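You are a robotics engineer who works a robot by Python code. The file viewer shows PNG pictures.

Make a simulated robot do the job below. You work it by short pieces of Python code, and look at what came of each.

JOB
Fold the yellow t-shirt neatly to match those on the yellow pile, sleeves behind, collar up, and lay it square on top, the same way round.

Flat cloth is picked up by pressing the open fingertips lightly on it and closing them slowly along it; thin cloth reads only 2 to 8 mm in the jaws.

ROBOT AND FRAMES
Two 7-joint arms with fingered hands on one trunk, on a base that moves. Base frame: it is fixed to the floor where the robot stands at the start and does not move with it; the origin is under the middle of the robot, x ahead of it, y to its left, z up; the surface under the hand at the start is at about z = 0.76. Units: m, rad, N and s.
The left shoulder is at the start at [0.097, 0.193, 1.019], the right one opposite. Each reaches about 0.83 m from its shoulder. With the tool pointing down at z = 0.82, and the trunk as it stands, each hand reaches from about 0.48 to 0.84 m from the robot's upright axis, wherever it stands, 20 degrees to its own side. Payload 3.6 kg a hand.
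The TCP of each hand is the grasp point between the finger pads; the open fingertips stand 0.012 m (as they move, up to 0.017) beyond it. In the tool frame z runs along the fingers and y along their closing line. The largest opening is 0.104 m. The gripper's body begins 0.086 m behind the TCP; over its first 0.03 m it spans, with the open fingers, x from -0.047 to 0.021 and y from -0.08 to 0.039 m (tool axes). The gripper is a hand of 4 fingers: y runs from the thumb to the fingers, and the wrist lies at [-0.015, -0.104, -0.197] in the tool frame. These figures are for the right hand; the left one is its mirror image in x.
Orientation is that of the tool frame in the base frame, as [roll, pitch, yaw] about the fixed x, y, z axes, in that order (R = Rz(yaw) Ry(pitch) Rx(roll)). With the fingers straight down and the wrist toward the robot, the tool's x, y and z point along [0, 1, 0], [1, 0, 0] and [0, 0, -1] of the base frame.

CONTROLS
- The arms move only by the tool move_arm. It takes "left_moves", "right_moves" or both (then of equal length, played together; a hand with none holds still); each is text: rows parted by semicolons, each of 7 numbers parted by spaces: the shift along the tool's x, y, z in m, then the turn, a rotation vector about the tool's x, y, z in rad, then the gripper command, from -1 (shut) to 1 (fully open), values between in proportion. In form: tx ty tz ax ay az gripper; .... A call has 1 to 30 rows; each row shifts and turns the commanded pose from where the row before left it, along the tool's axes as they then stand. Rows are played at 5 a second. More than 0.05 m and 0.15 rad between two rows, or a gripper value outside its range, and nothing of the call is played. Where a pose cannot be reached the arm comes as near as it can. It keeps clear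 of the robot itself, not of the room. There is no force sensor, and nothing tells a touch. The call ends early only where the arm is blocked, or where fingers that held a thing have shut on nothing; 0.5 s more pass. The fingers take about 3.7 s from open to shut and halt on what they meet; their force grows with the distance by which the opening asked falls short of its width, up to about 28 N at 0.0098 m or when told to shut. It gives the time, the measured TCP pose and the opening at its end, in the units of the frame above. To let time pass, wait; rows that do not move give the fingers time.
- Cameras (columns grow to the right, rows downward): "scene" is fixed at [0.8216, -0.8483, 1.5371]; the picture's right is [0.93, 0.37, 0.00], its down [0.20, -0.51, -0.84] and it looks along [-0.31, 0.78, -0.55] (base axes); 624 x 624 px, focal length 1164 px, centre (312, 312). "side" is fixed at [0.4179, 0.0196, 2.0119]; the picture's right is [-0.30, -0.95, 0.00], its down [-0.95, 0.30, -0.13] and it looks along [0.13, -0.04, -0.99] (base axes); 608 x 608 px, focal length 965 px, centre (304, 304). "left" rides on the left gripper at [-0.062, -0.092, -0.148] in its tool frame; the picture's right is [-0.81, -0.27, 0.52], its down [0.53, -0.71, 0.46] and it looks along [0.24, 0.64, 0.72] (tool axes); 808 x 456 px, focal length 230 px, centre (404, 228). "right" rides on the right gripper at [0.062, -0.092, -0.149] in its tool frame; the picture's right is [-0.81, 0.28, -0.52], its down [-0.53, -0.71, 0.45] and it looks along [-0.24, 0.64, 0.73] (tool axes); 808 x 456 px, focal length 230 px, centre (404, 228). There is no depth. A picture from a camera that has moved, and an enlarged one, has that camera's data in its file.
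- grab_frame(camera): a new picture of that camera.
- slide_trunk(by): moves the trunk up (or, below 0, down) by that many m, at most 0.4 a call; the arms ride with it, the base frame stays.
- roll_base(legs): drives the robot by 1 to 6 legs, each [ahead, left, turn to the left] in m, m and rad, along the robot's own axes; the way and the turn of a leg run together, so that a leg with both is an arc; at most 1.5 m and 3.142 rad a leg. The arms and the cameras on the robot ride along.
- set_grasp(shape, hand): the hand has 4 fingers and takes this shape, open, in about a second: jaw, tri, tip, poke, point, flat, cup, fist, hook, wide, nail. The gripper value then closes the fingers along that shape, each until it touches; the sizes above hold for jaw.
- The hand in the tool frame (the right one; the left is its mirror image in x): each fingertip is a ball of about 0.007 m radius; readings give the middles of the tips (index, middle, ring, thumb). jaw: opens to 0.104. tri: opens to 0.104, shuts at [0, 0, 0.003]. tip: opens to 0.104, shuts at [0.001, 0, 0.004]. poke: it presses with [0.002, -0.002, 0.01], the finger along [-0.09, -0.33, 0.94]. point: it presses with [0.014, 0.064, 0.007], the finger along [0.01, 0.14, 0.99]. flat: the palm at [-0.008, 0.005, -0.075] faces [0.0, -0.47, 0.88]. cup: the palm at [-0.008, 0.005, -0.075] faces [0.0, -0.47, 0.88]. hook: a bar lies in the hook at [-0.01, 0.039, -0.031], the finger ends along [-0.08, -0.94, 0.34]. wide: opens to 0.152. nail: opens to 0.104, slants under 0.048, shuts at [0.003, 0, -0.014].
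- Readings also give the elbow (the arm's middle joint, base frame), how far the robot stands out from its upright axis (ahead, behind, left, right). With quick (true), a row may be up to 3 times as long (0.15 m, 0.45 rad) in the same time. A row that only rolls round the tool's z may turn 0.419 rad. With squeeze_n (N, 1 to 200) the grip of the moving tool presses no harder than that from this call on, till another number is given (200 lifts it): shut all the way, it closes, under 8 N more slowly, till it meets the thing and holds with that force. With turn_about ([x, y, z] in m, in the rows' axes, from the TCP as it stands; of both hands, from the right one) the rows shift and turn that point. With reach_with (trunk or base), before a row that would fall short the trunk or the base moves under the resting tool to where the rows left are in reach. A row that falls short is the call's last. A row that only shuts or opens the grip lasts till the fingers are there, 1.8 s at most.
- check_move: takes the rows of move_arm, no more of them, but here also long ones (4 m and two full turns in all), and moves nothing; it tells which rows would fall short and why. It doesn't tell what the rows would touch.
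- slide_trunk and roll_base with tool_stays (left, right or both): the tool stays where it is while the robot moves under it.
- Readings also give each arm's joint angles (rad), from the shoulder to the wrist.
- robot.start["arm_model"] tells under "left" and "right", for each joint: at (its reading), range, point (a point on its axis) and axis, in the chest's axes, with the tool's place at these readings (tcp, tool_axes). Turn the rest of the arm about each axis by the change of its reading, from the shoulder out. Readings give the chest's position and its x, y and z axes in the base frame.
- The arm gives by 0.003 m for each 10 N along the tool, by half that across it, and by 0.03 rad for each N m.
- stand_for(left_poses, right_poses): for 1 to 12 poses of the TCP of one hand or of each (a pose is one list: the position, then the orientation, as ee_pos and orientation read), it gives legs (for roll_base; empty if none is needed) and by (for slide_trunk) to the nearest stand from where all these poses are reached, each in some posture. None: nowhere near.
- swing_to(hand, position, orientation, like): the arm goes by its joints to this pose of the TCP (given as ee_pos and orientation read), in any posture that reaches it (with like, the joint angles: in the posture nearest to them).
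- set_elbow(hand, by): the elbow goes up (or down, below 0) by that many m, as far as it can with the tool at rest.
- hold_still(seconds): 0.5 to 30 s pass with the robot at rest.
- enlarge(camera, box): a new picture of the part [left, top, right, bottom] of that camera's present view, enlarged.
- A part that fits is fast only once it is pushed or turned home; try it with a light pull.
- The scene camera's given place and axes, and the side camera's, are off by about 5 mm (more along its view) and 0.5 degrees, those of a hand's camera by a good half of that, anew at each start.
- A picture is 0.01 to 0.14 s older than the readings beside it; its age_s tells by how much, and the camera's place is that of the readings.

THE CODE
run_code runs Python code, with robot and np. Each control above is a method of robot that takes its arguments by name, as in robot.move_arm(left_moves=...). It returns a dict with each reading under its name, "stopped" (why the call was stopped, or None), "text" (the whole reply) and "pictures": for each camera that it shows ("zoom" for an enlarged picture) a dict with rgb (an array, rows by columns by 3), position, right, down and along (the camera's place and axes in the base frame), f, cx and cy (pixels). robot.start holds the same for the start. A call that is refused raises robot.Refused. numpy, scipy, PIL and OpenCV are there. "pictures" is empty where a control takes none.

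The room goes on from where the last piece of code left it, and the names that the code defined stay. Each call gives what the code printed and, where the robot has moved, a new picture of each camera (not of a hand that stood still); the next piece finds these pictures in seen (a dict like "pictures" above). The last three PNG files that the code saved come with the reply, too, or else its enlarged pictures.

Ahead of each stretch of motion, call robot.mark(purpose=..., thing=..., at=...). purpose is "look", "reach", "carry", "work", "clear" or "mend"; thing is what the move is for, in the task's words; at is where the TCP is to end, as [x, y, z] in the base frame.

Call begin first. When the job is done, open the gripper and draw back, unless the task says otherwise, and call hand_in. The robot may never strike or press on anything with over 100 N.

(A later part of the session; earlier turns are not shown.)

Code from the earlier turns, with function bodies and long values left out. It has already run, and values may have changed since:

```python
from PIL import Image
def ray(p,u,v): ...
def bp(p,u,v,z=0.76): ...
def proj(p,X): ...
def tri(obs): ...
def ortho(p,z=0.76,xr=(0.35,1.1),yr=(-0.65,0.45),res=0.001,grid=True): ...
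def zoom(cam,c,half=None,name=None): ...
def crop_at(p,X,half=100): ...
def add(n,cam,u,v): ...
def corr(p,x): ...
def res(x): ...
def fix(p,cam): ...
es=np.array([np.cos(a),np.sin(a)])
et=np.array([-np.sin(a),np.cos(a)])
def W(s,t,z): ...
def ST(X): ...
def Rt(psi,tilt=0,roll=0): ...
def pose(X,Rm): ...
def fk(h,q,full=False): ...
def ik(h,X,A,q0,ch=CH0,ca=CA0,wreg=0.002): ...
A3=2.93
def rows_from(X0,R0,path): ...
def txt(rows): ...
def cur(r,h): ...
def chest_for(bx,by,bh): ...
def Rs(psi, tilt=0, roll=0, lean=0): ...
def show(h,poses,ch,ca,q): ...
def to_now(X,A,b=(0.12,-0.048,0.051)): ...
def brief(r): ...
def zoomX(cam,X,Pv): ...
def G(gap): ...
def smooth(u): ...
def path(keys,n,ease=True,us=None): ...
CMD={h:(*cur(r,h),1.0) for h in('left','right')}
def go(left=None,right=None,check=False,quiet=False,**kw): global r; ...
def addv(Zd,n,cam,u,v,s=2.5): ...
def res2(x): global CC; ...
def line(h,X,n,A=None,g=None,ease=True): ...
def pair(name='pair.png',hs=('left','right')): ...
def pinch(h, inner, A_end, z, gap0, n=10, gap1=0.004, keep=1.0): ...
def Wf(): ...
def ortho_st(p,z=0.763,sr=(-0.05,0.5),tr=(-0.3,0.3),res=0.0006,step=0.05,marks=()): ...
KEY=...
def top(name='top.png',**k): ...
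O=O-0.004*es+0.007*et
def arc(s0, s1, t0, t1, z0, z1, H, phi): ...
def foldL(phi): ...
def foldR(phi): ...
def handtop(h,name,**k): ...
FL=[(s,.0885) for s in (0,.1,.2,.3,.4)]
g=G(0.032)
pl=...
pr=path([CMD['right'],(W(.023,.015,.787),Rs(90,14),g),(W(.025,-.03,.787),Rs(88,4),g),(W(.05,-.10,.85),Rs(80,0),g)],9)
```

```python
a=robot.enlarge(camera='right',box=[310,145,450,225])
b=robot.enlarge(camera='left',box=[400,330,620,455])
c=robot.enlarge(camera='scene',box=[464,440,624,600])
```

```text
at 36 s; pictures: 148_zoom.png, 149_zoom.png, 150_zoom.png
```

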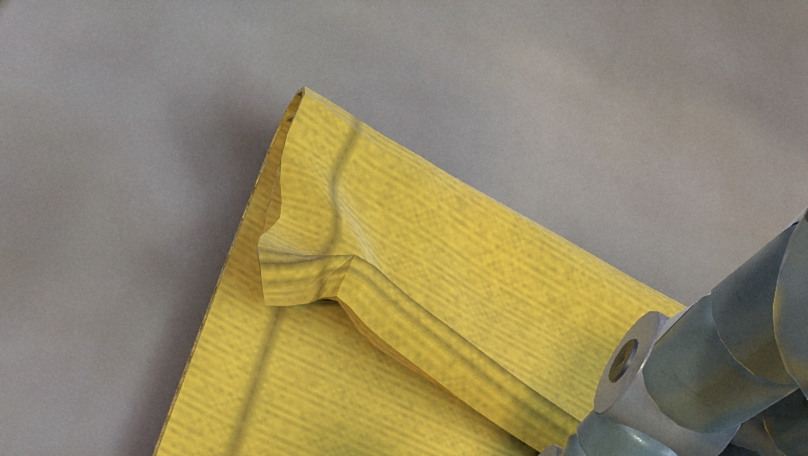

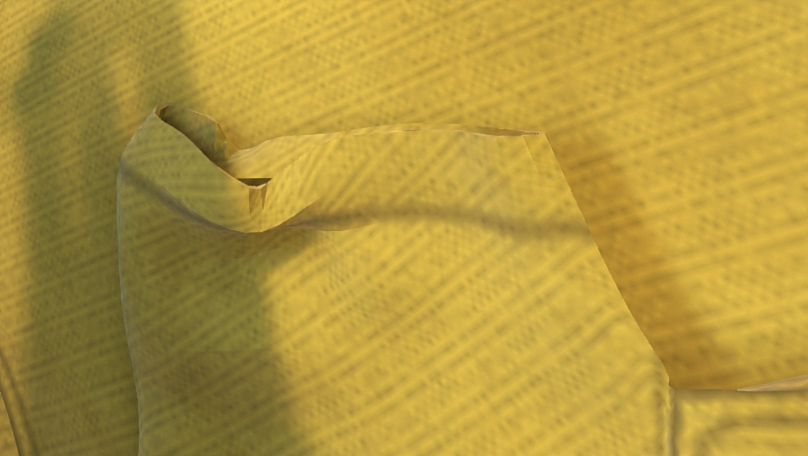

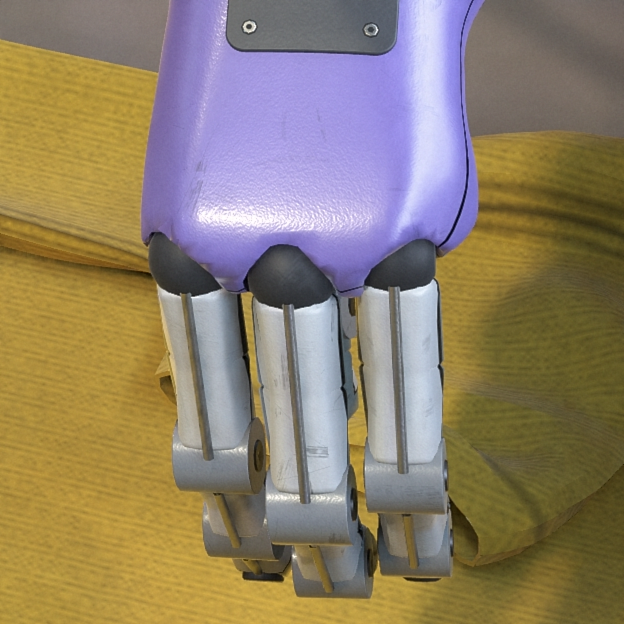

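```python
GAP=0.033;half=GAP/2+0.007;D=0.038
u_r=np.array([np.cos(np.radians(68)),np.sin(np.radians(68))])
Cr=np.array([0.3365,-0.258])-0.036*np.array([0.845,-0.535])
Rsl=Cr+u_r*(D-half);Lh=np.array([0.023,-0.1665+D-half]);print(Rsl,Lh)
g=G(GAP)
pl=path([CMD['left'],(W(.22,-.04,.87),Rs(-85,0,0,6),g),(W(.08,-.06,.86),Rs(-88),g),(W(Lh[0]+.002,Lh[1]+.01,.815),Rs(-90,-2),g),(W(*Lh,.788),Rs(-90,-2),g)],16,us=[0,.25,.55,.85,1])
pr=path([CMD['right'],(W(.11,-.23,.88),Rs(75),g),(W(.24,-.27,.87),Rs(70),g),(W(Rsl[0]-.005,Rsl[1]-.005,.815),Rs(68,3.5),g),(W(*Rsl,.788),Rs(68,3.5),g)],16,us=[0,.28,.58,.85,1])
print(robot.check_move(left_moves=txt(rows_from(*CMD['left'][:2],pl)),right_moves=txt(rows_from(*CMD['right'][:2],pr)))['text'][:300])
robot.mark(purpose='reach',thing='yellow t-shirt, right sleeve and right hem corner',at=[float(v) for v in W(*Rsl,.772)])
go(pl,pr);pair();top(marks=KEY+FL)
```

```text
[ 0.3115 -0.2253] [ 0.023 -0.152]
every row is in reach
left fingertips at the last pose, as now bent (base frame): [[0.46, -0.198, 0.784], [0.477, -0.197, 0.784], [0.493, -0.197, 0.788], [0.464, -0.151, 0.786]]
right fingertips at the last pose, as now bent (base frame): [[0.759, -0.211, 0.785], [0.775, -0.216, 0.785], [0.791, -0.2
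t 40.1 stopped None base [0.1116, -0.0429, 0.054] chest [0.1924, -0.0413, 1.0334]
  left [ 0.4649 -0.1748  0.7884] st [ 0.0231 -0.1514] rpy [-3.108, 0.0, 0.054] gap 0.031 q [1.995, 0.229, -1.485, 2.058, 1.246, -1.107, 0.265] elb [0.499, 0.21, 0.956]
     tips [[-0.0068, 0.0228, 0.004], [0.0109, 0.0225, 0.0039], [0.0274, 0.0223, 0.0001], [0.0, -0.0241, 0.0034]]
  right [ 0.7568 -0.2346  0.7873] st [ 0.3115 -0.226 ] rpy [3.082, -0.002, 2.812] gap 0.0323 q [2.201, 0.841, -1.7, 1.189, 2.22, -1.016, -1.056] elb [0.4589, -0.433, 1.015]
     tips [[0.0064, 0.0237, 0.0036], [-0.0106, 0.0238, 0.0034], [-0.0282, 0.0245, 0.0], [0.0, -0.0236, 0.003]]
  dev left [0.  0.6 0.4] [-0.0013 -0.0001  0.0029]
  dev right [ 0.1 -0.7 -0.7] [-0.0008  0.0024  0.0032]
at 40 s; pictures: scene, right, left, side, pair.png, top.png
```

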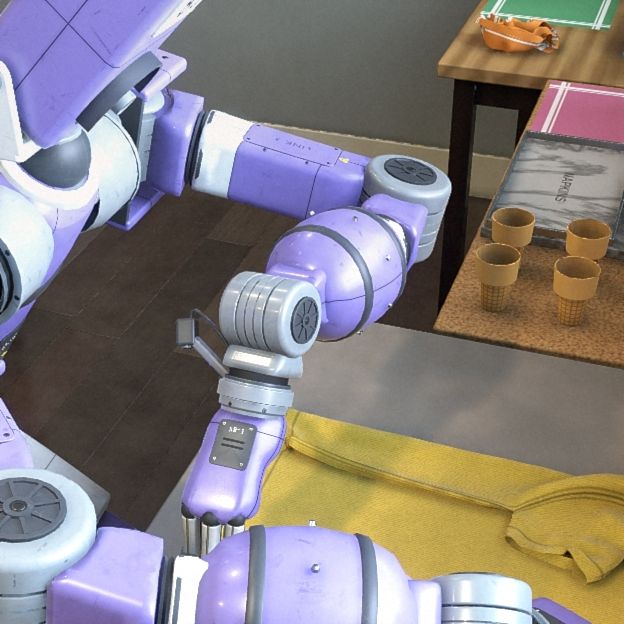

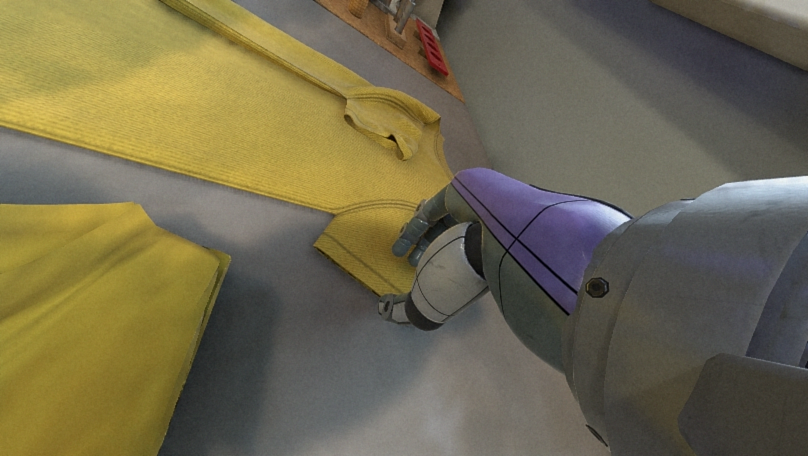

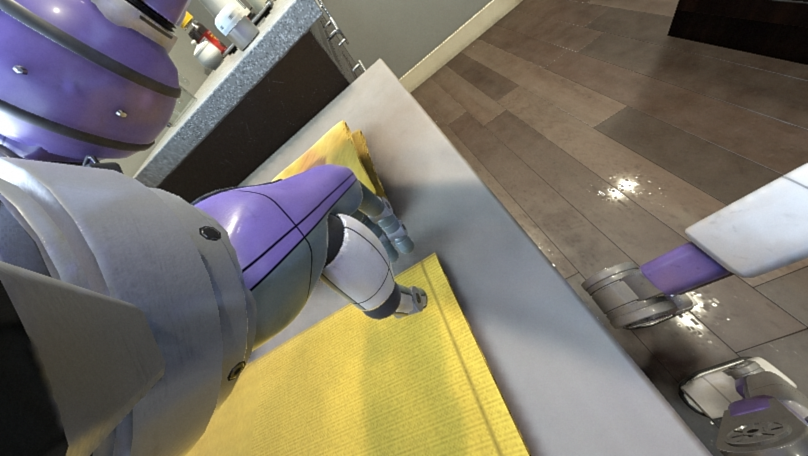

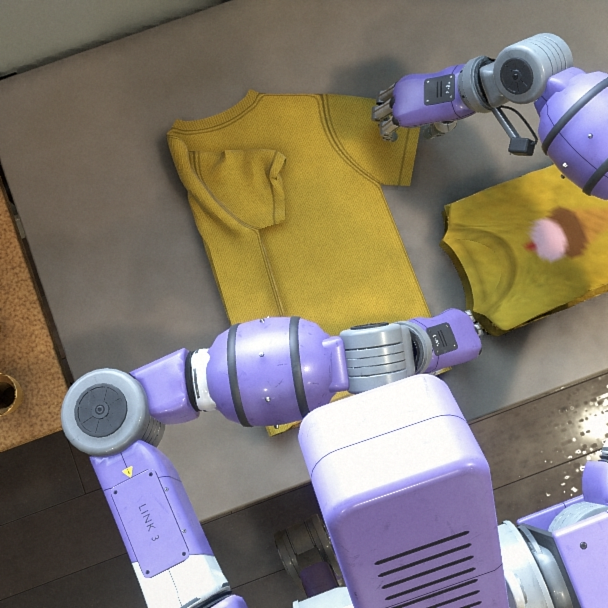

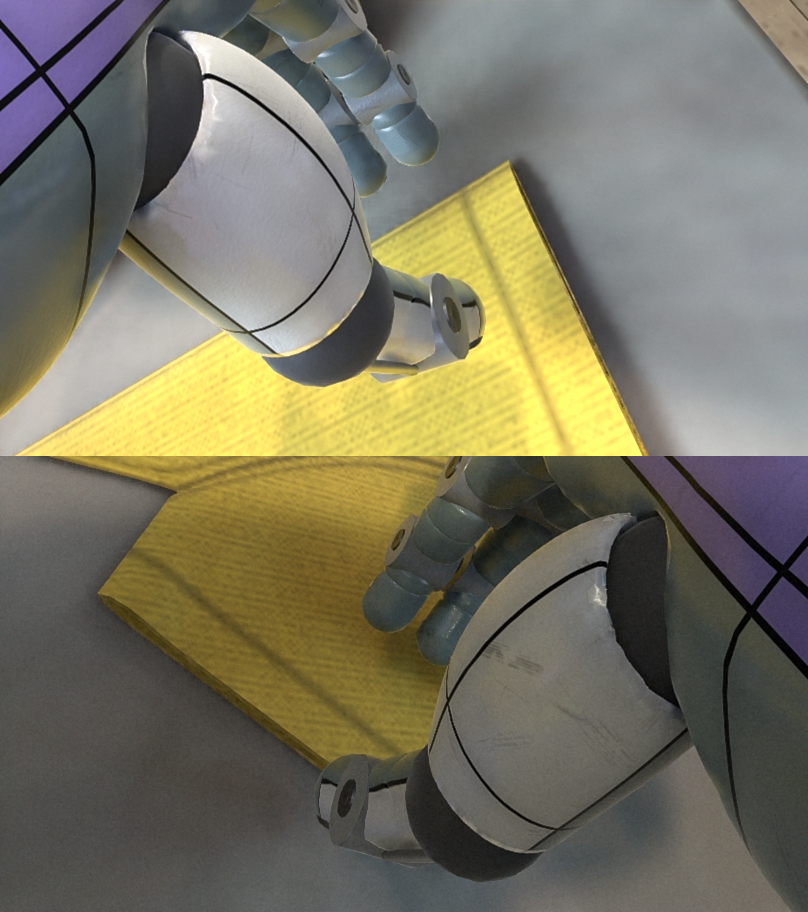

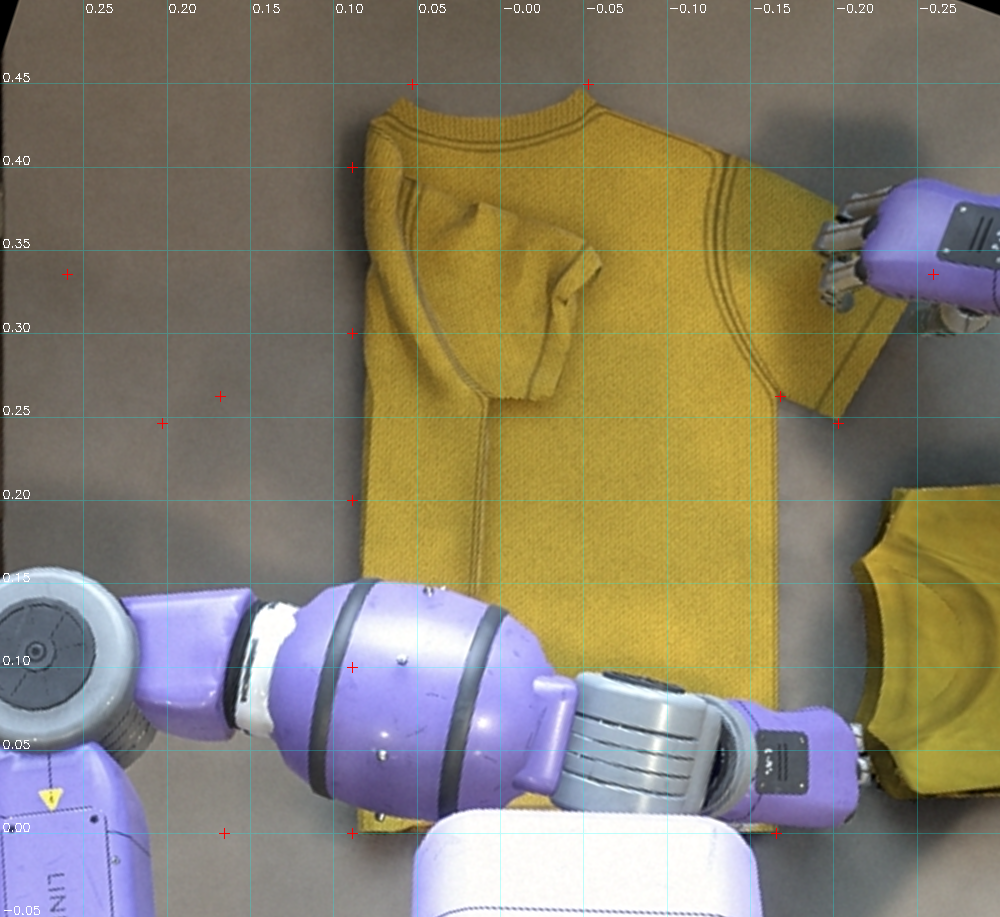

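```python
go(line('left',W(*Lh,.7708),3),line('right',W(*Rsl,.7705),3),quiet=True)
robot.mark(purpose='work',thing='yellow t-shirt, pinch right sleeve and right hem corner',at=[float(v) for v in W(*Rsl,.771)])
go(pinch('left',-1,Rs(-90,-2),.7708,GAP,n=8,keep=1.15),pinch('right',+1,Rs(68,3.5),.7705,GAP,n=8),squeeze_n=12);pair();top(marks=KEY+FL)
```

```text
dev left [-0.4  0.1  2. ] [-0.0053 -0.0003  0.0029]
  dev right [ 0.4 -0.1  4.2] [-0.004  -0.0008  0.0012]
t 43.8 stopped None base [0.1116, -0.0429, 0.054] chest [0.1919, -0.0413, 1.0335]
  left [ 0.4638 -0.1583  0.7723] st [ 0.0228 -0.1348] rpy [-3.11, 0.0, 0.054] gap 0.0086 q [1.958, 0.286, -1.504, 2.094, 1.215, -1.087, 0.246] elb [0.492, 0.228, 0.946]
     tips [[-0.0061, 0.0105, 0.0034], [0.01, 0.0085, 0.0036], [0.0274, 0.0066, -0.0003], [-0.0013, -0.0039, 0.0001]]
  right [ 0.762  -0.2205  0.7724] st [ 0.3174 -0.2122] rpy [3.081, 0.0, 2.812] gap 0.0102 q [2.161, 0.801, -1.684, 1.162, 2.206, -0.988, -1.056] elb [0.467, -0.424, 1.006]
     tips [[0.0061, 0.0096, 0.0032], [-0.0107, 0.009, 0.0019], [-0.0262, 0.0084, -0.0007], [0.0007, -0.0034, 0.0]]
  dev left [-0.2  0.5  1.5] [-0.0033 -0.0002  0.0029]
  dev right [ 0.5 -0.3  1.9] [-0.0005  0.0002  0.0032]
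at 44 s; pictures: scene, right, left, side, pair.png, top.png
```

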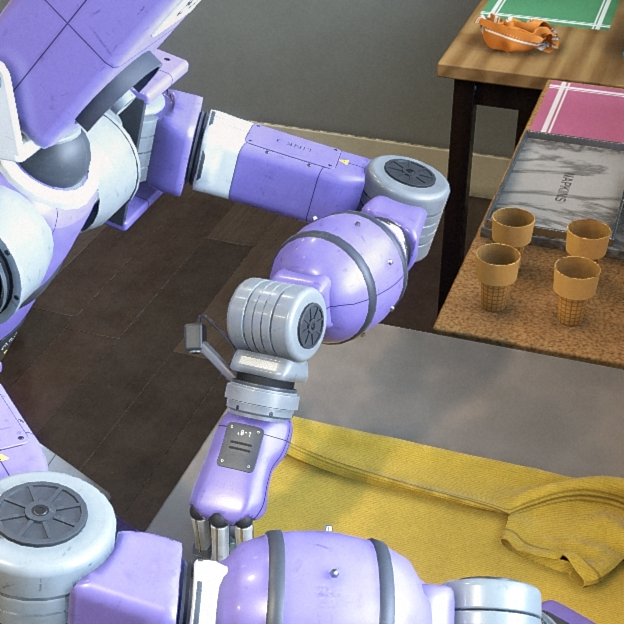

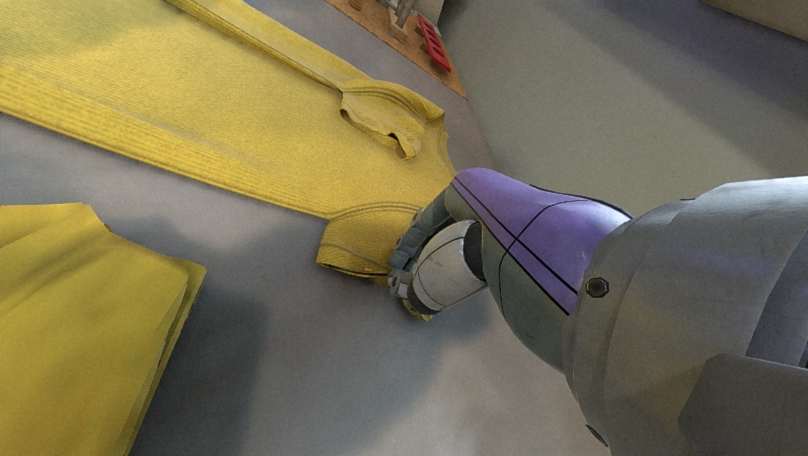

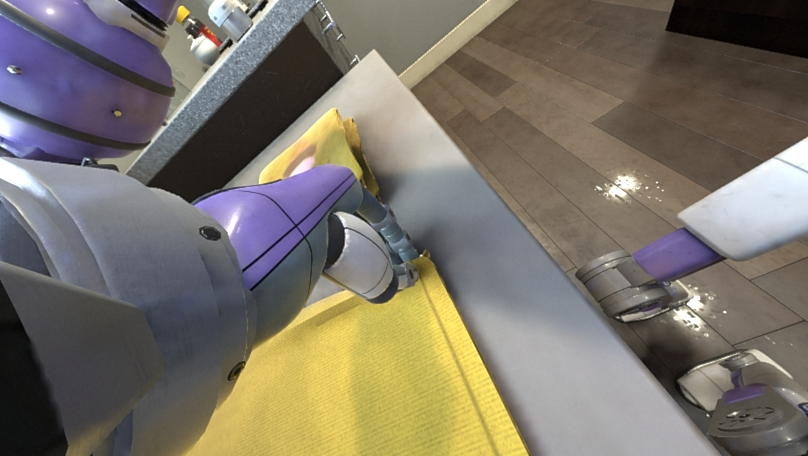

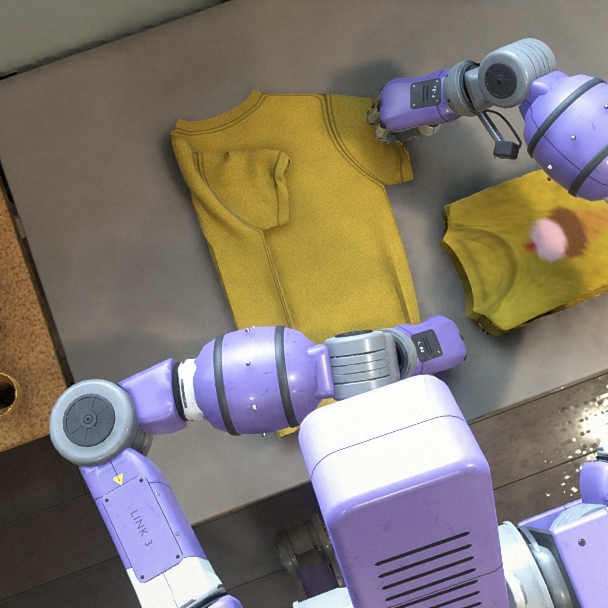

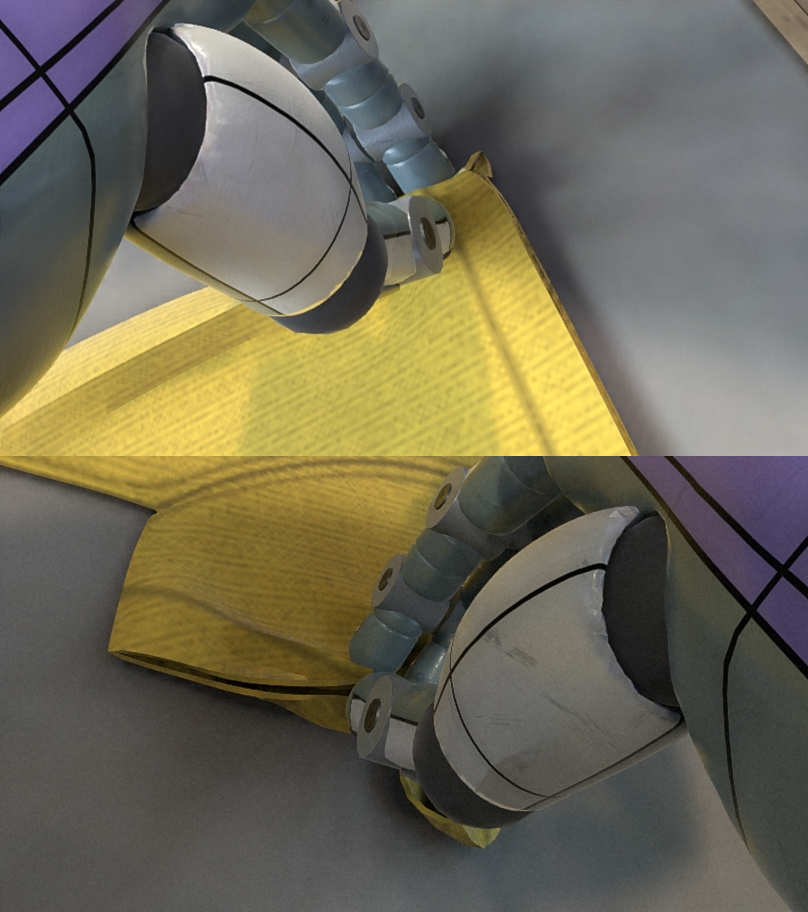

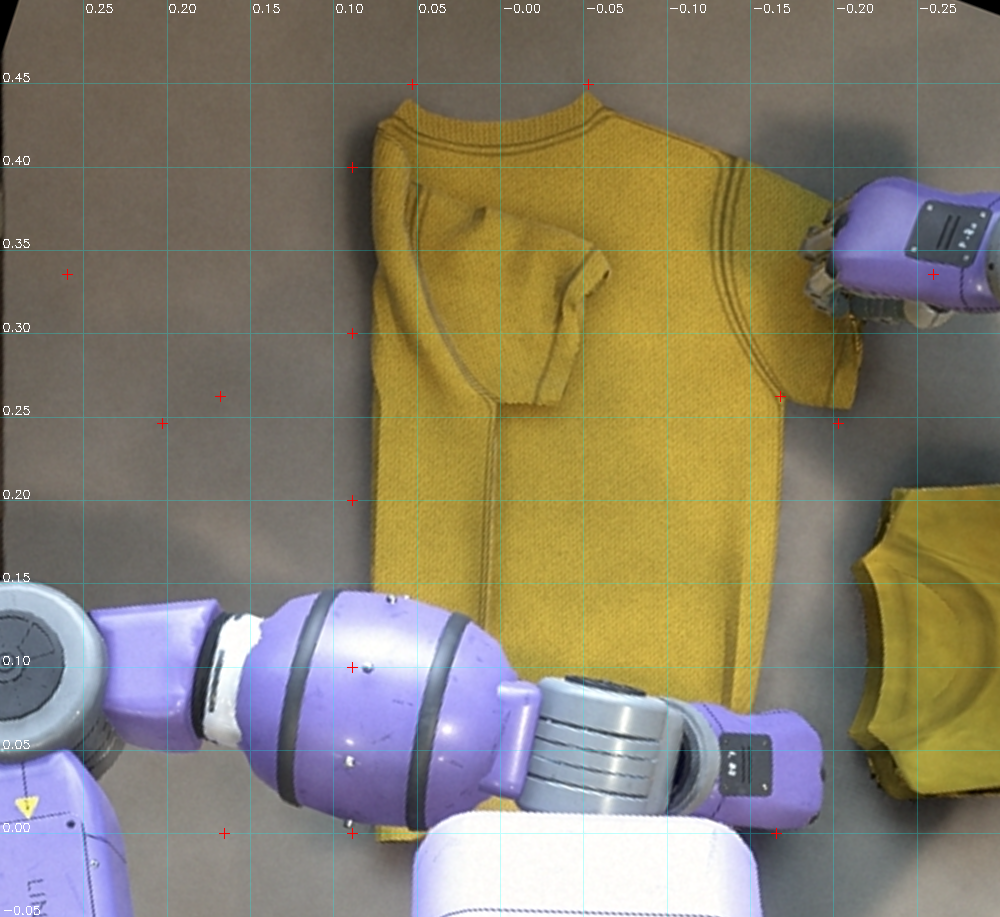

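```python
def reframe(ds,dt,dang):
    global O,es,et,A3
    O=O+ds*es+dt*et;A3+=dang;a=np.radians(A3);es=np.array([np.cos(a),np.sin(a)]);et=np.array([-np.sin(a),np.cos(a)])
reframe(-0.003,-0.010,1.2)
sL,tL=ST(CMD['left'][0]);sR,tR=ST(CMD['right'][0]);print(sL,tL,sR,tR)
def arc2(s0,s1,t0,t1,z0,z1,H,phi):
    u=(1-np.cos(phi))/2; hgt=0.85*np.sin(phi)+0.15*(1-abs(2*u-1))
    return W(s0+(s1-s0)*u,t0+(t1-t0)*u,z0+(z1-z0)*u+H*hgt)
def f2R(phi):
    k=phi/np.pi
    return (arc2(sR,.319,tR,.004,.7725,.792,.097,phi),Rs(66.8+28*k,3.5-42*k,0,15*k),-1.0)
def f2L(phi):
    k=phi/np.pi
    return (arc2(sL,.023,tL,-.057,.7725,.784,.034,phi),Rs(-91+k,-2+35*k),-1.0)
ph=np.linspace(0,np.pi,17)[1:]
go([f2L(p) for p in ph],[f2R(p) for p in ph],check=True)
robot.mark(purpose='work',thing='yellow t-shirt, fold right side and sleeve in',at=[float(v) for v in f2R(np.pi)[0]])
go([f2L(p) for p in ph[:7]],[f2R(p) for p in ph[:7]]);pair()
```

```text
0.023369688998464224 -0.1258420170734523 0.31564615990242373 -0.20850779183718235
every row is in reach
t 45.7 stopped None base [0.1116, -0.0429, 0.054] chest [0.1924, -0.0415, 1.0336]
  left [ 0.4615 -0.1309  0.81  ] st [ 0.0229 -0.0979] rpy [2.909, 0.002, 0.062] gap 0.007 q [1.888, 0.545, -1.412, 2.279, 1.218, -0.869, 0.171] elb [0.459, 0.303, 0.936]
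     tips [[-0.0061, 0.0099, 0.0041], [0.0106, 0.0093, 0.0032], [0.0266, 0.0056, 0.0009], [-0.0004, -0.0034, 0.0003]]
  right [ 0.7572 -0.1352  0.8728] st [ 0.3175 -0.1234] rpy [-2.899, 0.11, 3.019] gap 0.0077 q [2.457, 0.529, -1.785, 1.194, 2.009, -1.203, -0.815] elb [0.502, -0.351, 1.084]
     tips [[0.0056, 0.0099, 0.0031], [-0.0111, 0.0082, 0.0021], [-0.0272, 0.0065, -0.0002], [0.0007, -0.0034, 0.0]]
  dev left [-0.4  0.3  0.4] [-0.0004  0.002  -0.0003]
  dev right [ 0.5 -0.4 -0.1] [-0.0045  0.003  -0.0029]
at 46 s; pictures: scene, right, left, side, pair.png
```

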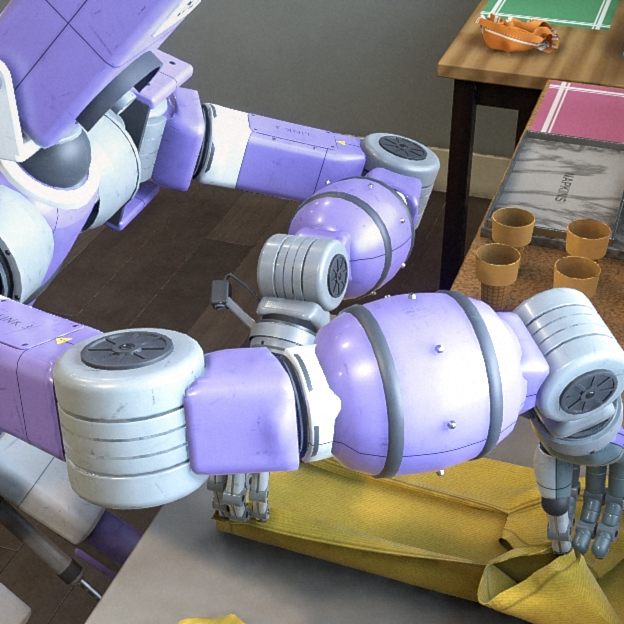

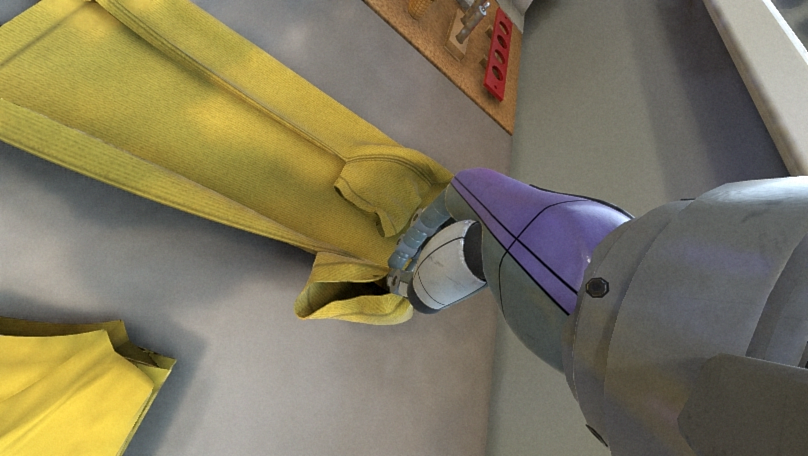

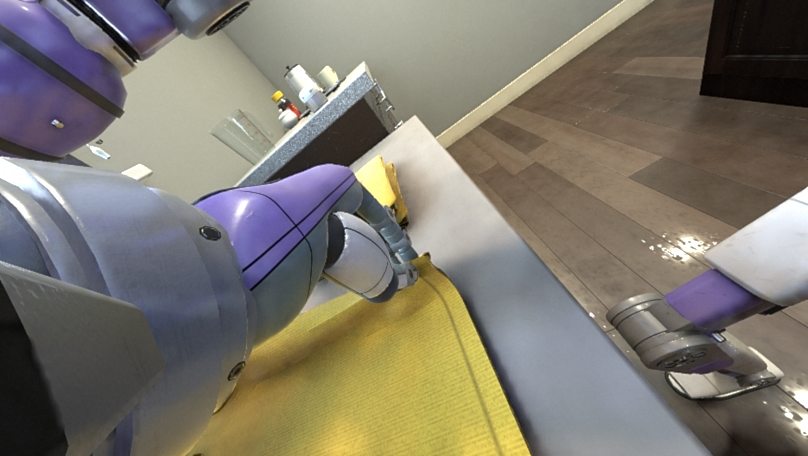

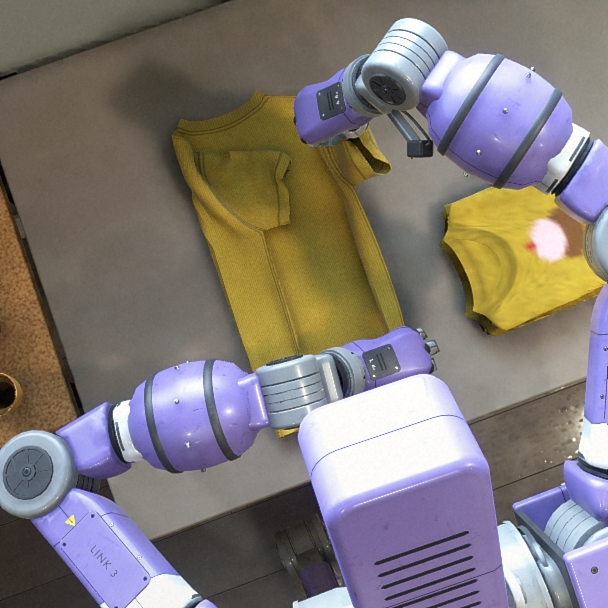

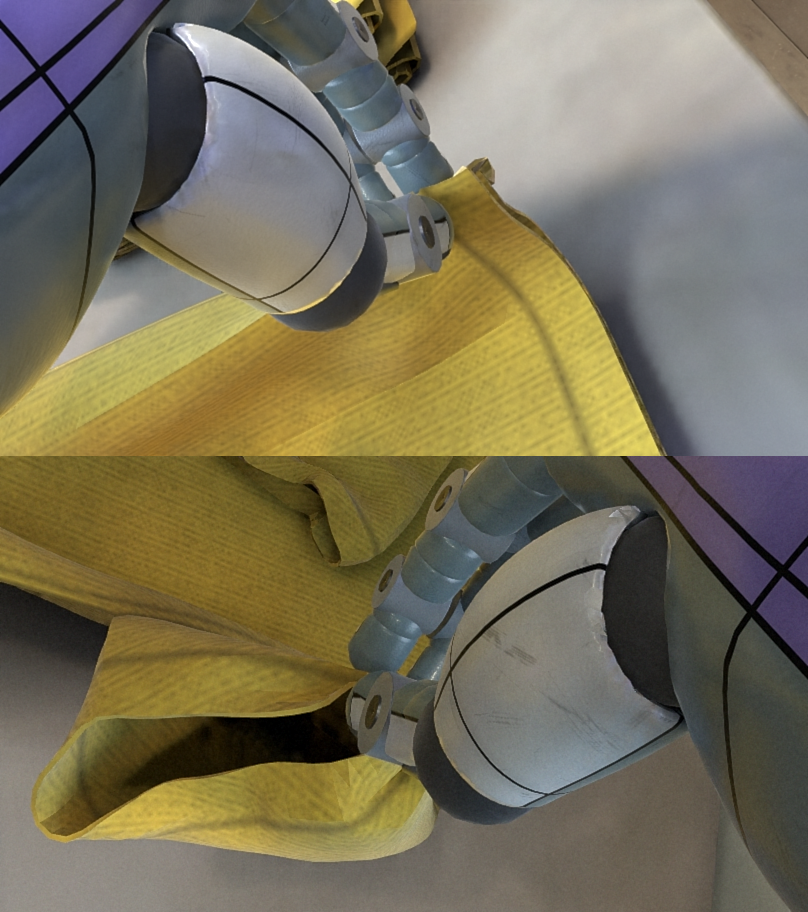

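```python
FL=[(s,t) for s in (0,.1,.2,.3,.4) for t in(.0885,-.0885)]
go([f2L(p) for p in ph[7:]],[f2R(p) for p in ph[7:]]);pair();top(marks=FL);handtop('right','topR.png',z=0.767,sr=(0.0,0.5),tr=(-0.2,0.2),marks=FL)
```

```text
t 48.5 stopped None base [0.1116, -0.0429, 0.054] chest [0.1925, -0.0414, 1.0328]
  left [ 0.4584 -0.0895  0.7844] st [ 0.0228 -0.0563] rpy [2.566, -0.003, 0.07] gap 0.007 q [1.635, 0.874, -1.44, 2.318, 1.435, -0.387, -0.374] elb [0.374, 0.383, 0.903]
     tips [[-0.0061, 0.0099, 0.0041], [0.0106, 0.0093, 0.0032], [0.0266, 0.0056, 0.0009], [-0.0004, -0.0034, 0.0003]]
  right [ 0.7501 -0.0085  0.7912] st [0.3195 0.0034] rpy [-2.442, 0.259, -2.98] gap 0.0077 q [2.412, -0.003, -2.012, 1.035, 1.733, -1.182, -0.656] elb [0.525, -0.189, 1.07]
     tips [[0.0056, 0.0099, 0.0031], [-0.0111, 0.0082, 0.0021], [-0.0272, 0.0065, -0.0002], [0.0007, -0.0034, 0.0]]
  dev left [-0.3  0.6  0.4] [ 0.0006 -0.003  -0.0021]
  dev right [ 0.6 -0.5 -0.8] [-0.0053  0.001   0.0015]
at 49 s; pictures: scene, right, left, side, pair.png, top.png, topR.png
```

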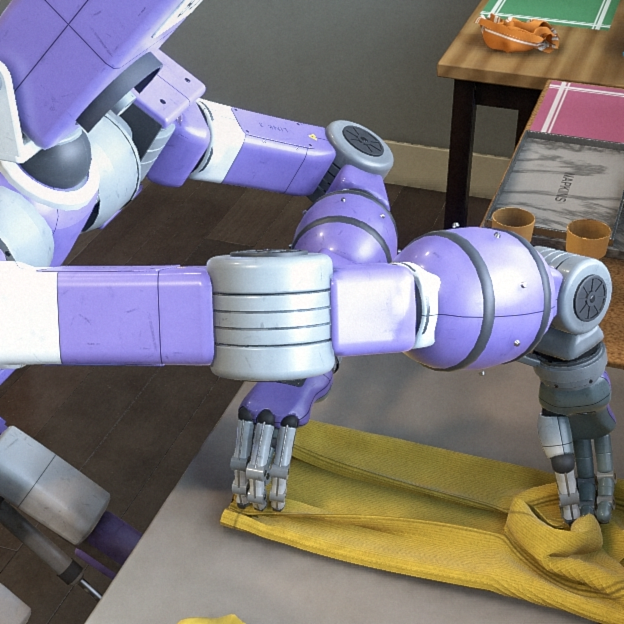

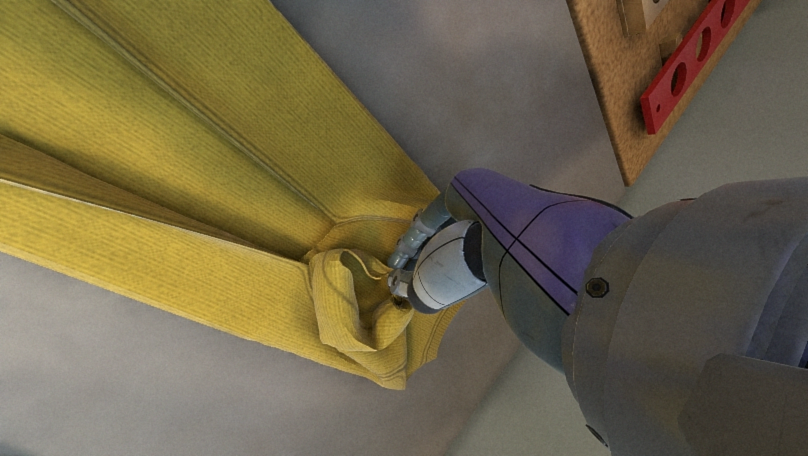

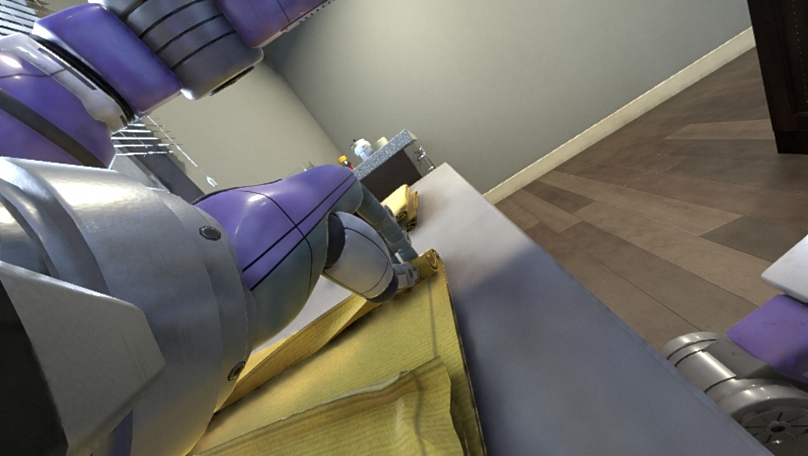

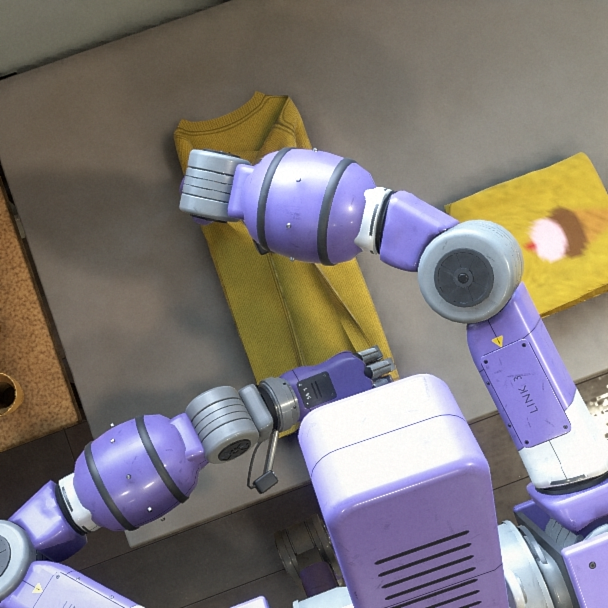

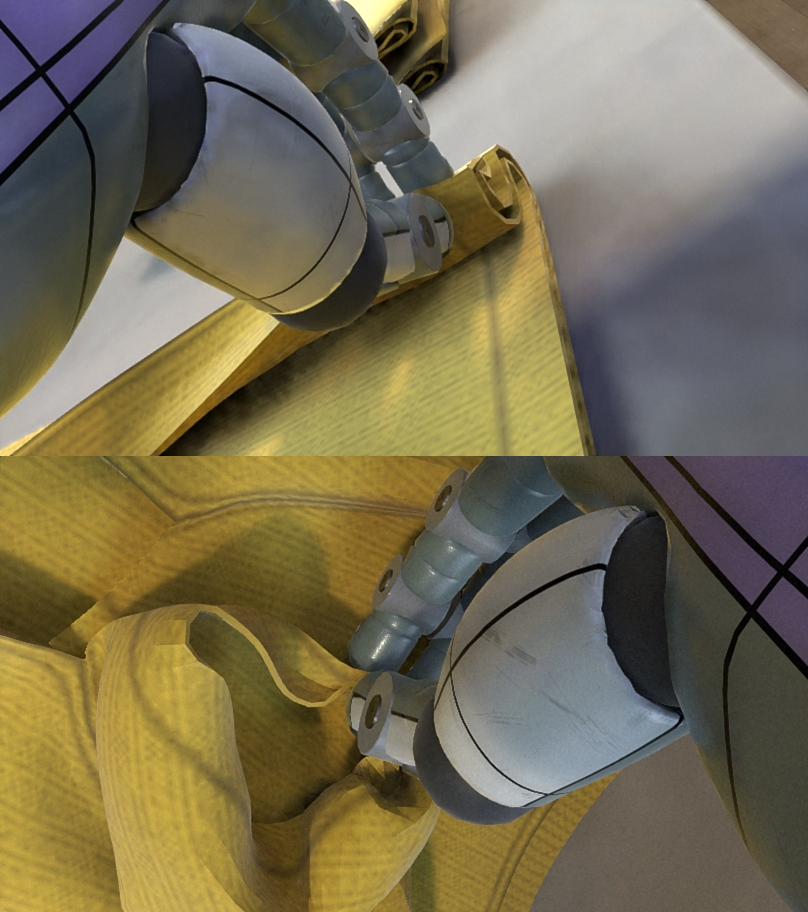

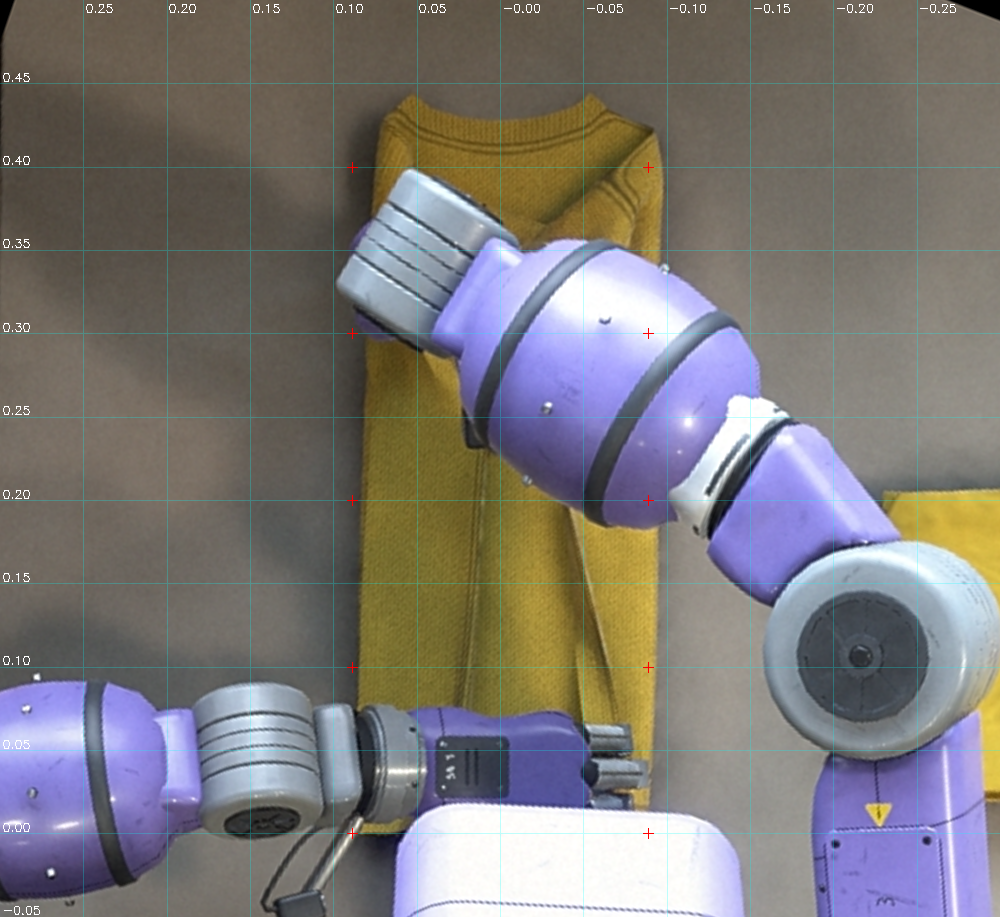

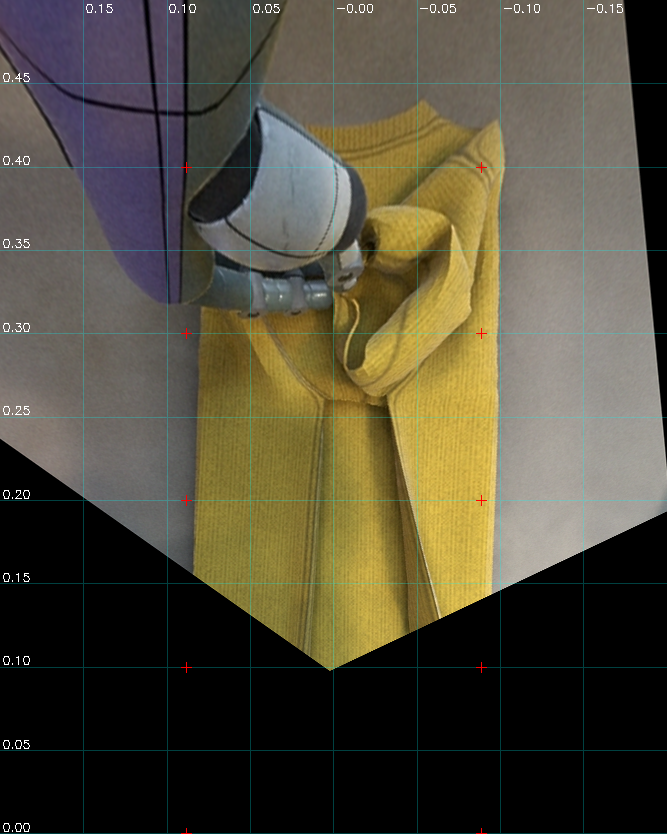

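```python
go(line('left',W(.023,-.052,.784),4),line('right',W(.322,.027,.797),4));top(marks=FL);handtop('right','topR.png',z=0.767,sr=(0.1,0.5),tr=(-0.2,0.2),marks=FL)
Image.fromarray(robot.enlarge(camera='scene',box=[464,464,624,624])['pictures']['zoom']['rgb']).save('sc.png')
```

```text
t 49.9 stopped None base [0.1116, -0.0429, 0.054] chest [0.1928, -0.0413, 1.0314]
  left [ 0.4584 -0.0851  0.7848] st [ 0.0231 -0.052 ] rpy [2.567, -0.004, 0.071] gap 0.007 q [1.641, 0.892, -1.436, 2.327, 1.463, -0.387, -0.396] elb [0.372, 0.386, 0.904]
     tips [[-0.0061, 0.0099, 0.0041], [0.0106, 0.0093, 0.0032], [0.0266, 0.0056, 0.0009], [-0.0004, -0.0034, 0.0003]]
  right [0.751  0.0145 0.7965] st [0.3221 0.0263] rpy [-2.442, 0.258, -2.979] gap 0.0077 q [2.375, -0.068, -1.937, 0.932, 1.693, -1.243, -0.677] elb [0.523, -0.168, 1.058]
     tips [[0.0056, 0.0099, 0.0031], [-0.0111, 0.0082, 0.0021], [-0.0272, 0.0065, -0.0002], [0.0007, -0.0034, 0.0]]
  dev left [0.1 0.1 0.8] [ 0.0016 -0.0039 -0.0011]
  dev right [ 0.1 -0.7 -0.5] [-0.0054  0.002   0.0025]
at 51 s; pictures: scene, right, left, side, top.png, topR.png, sc.png
```

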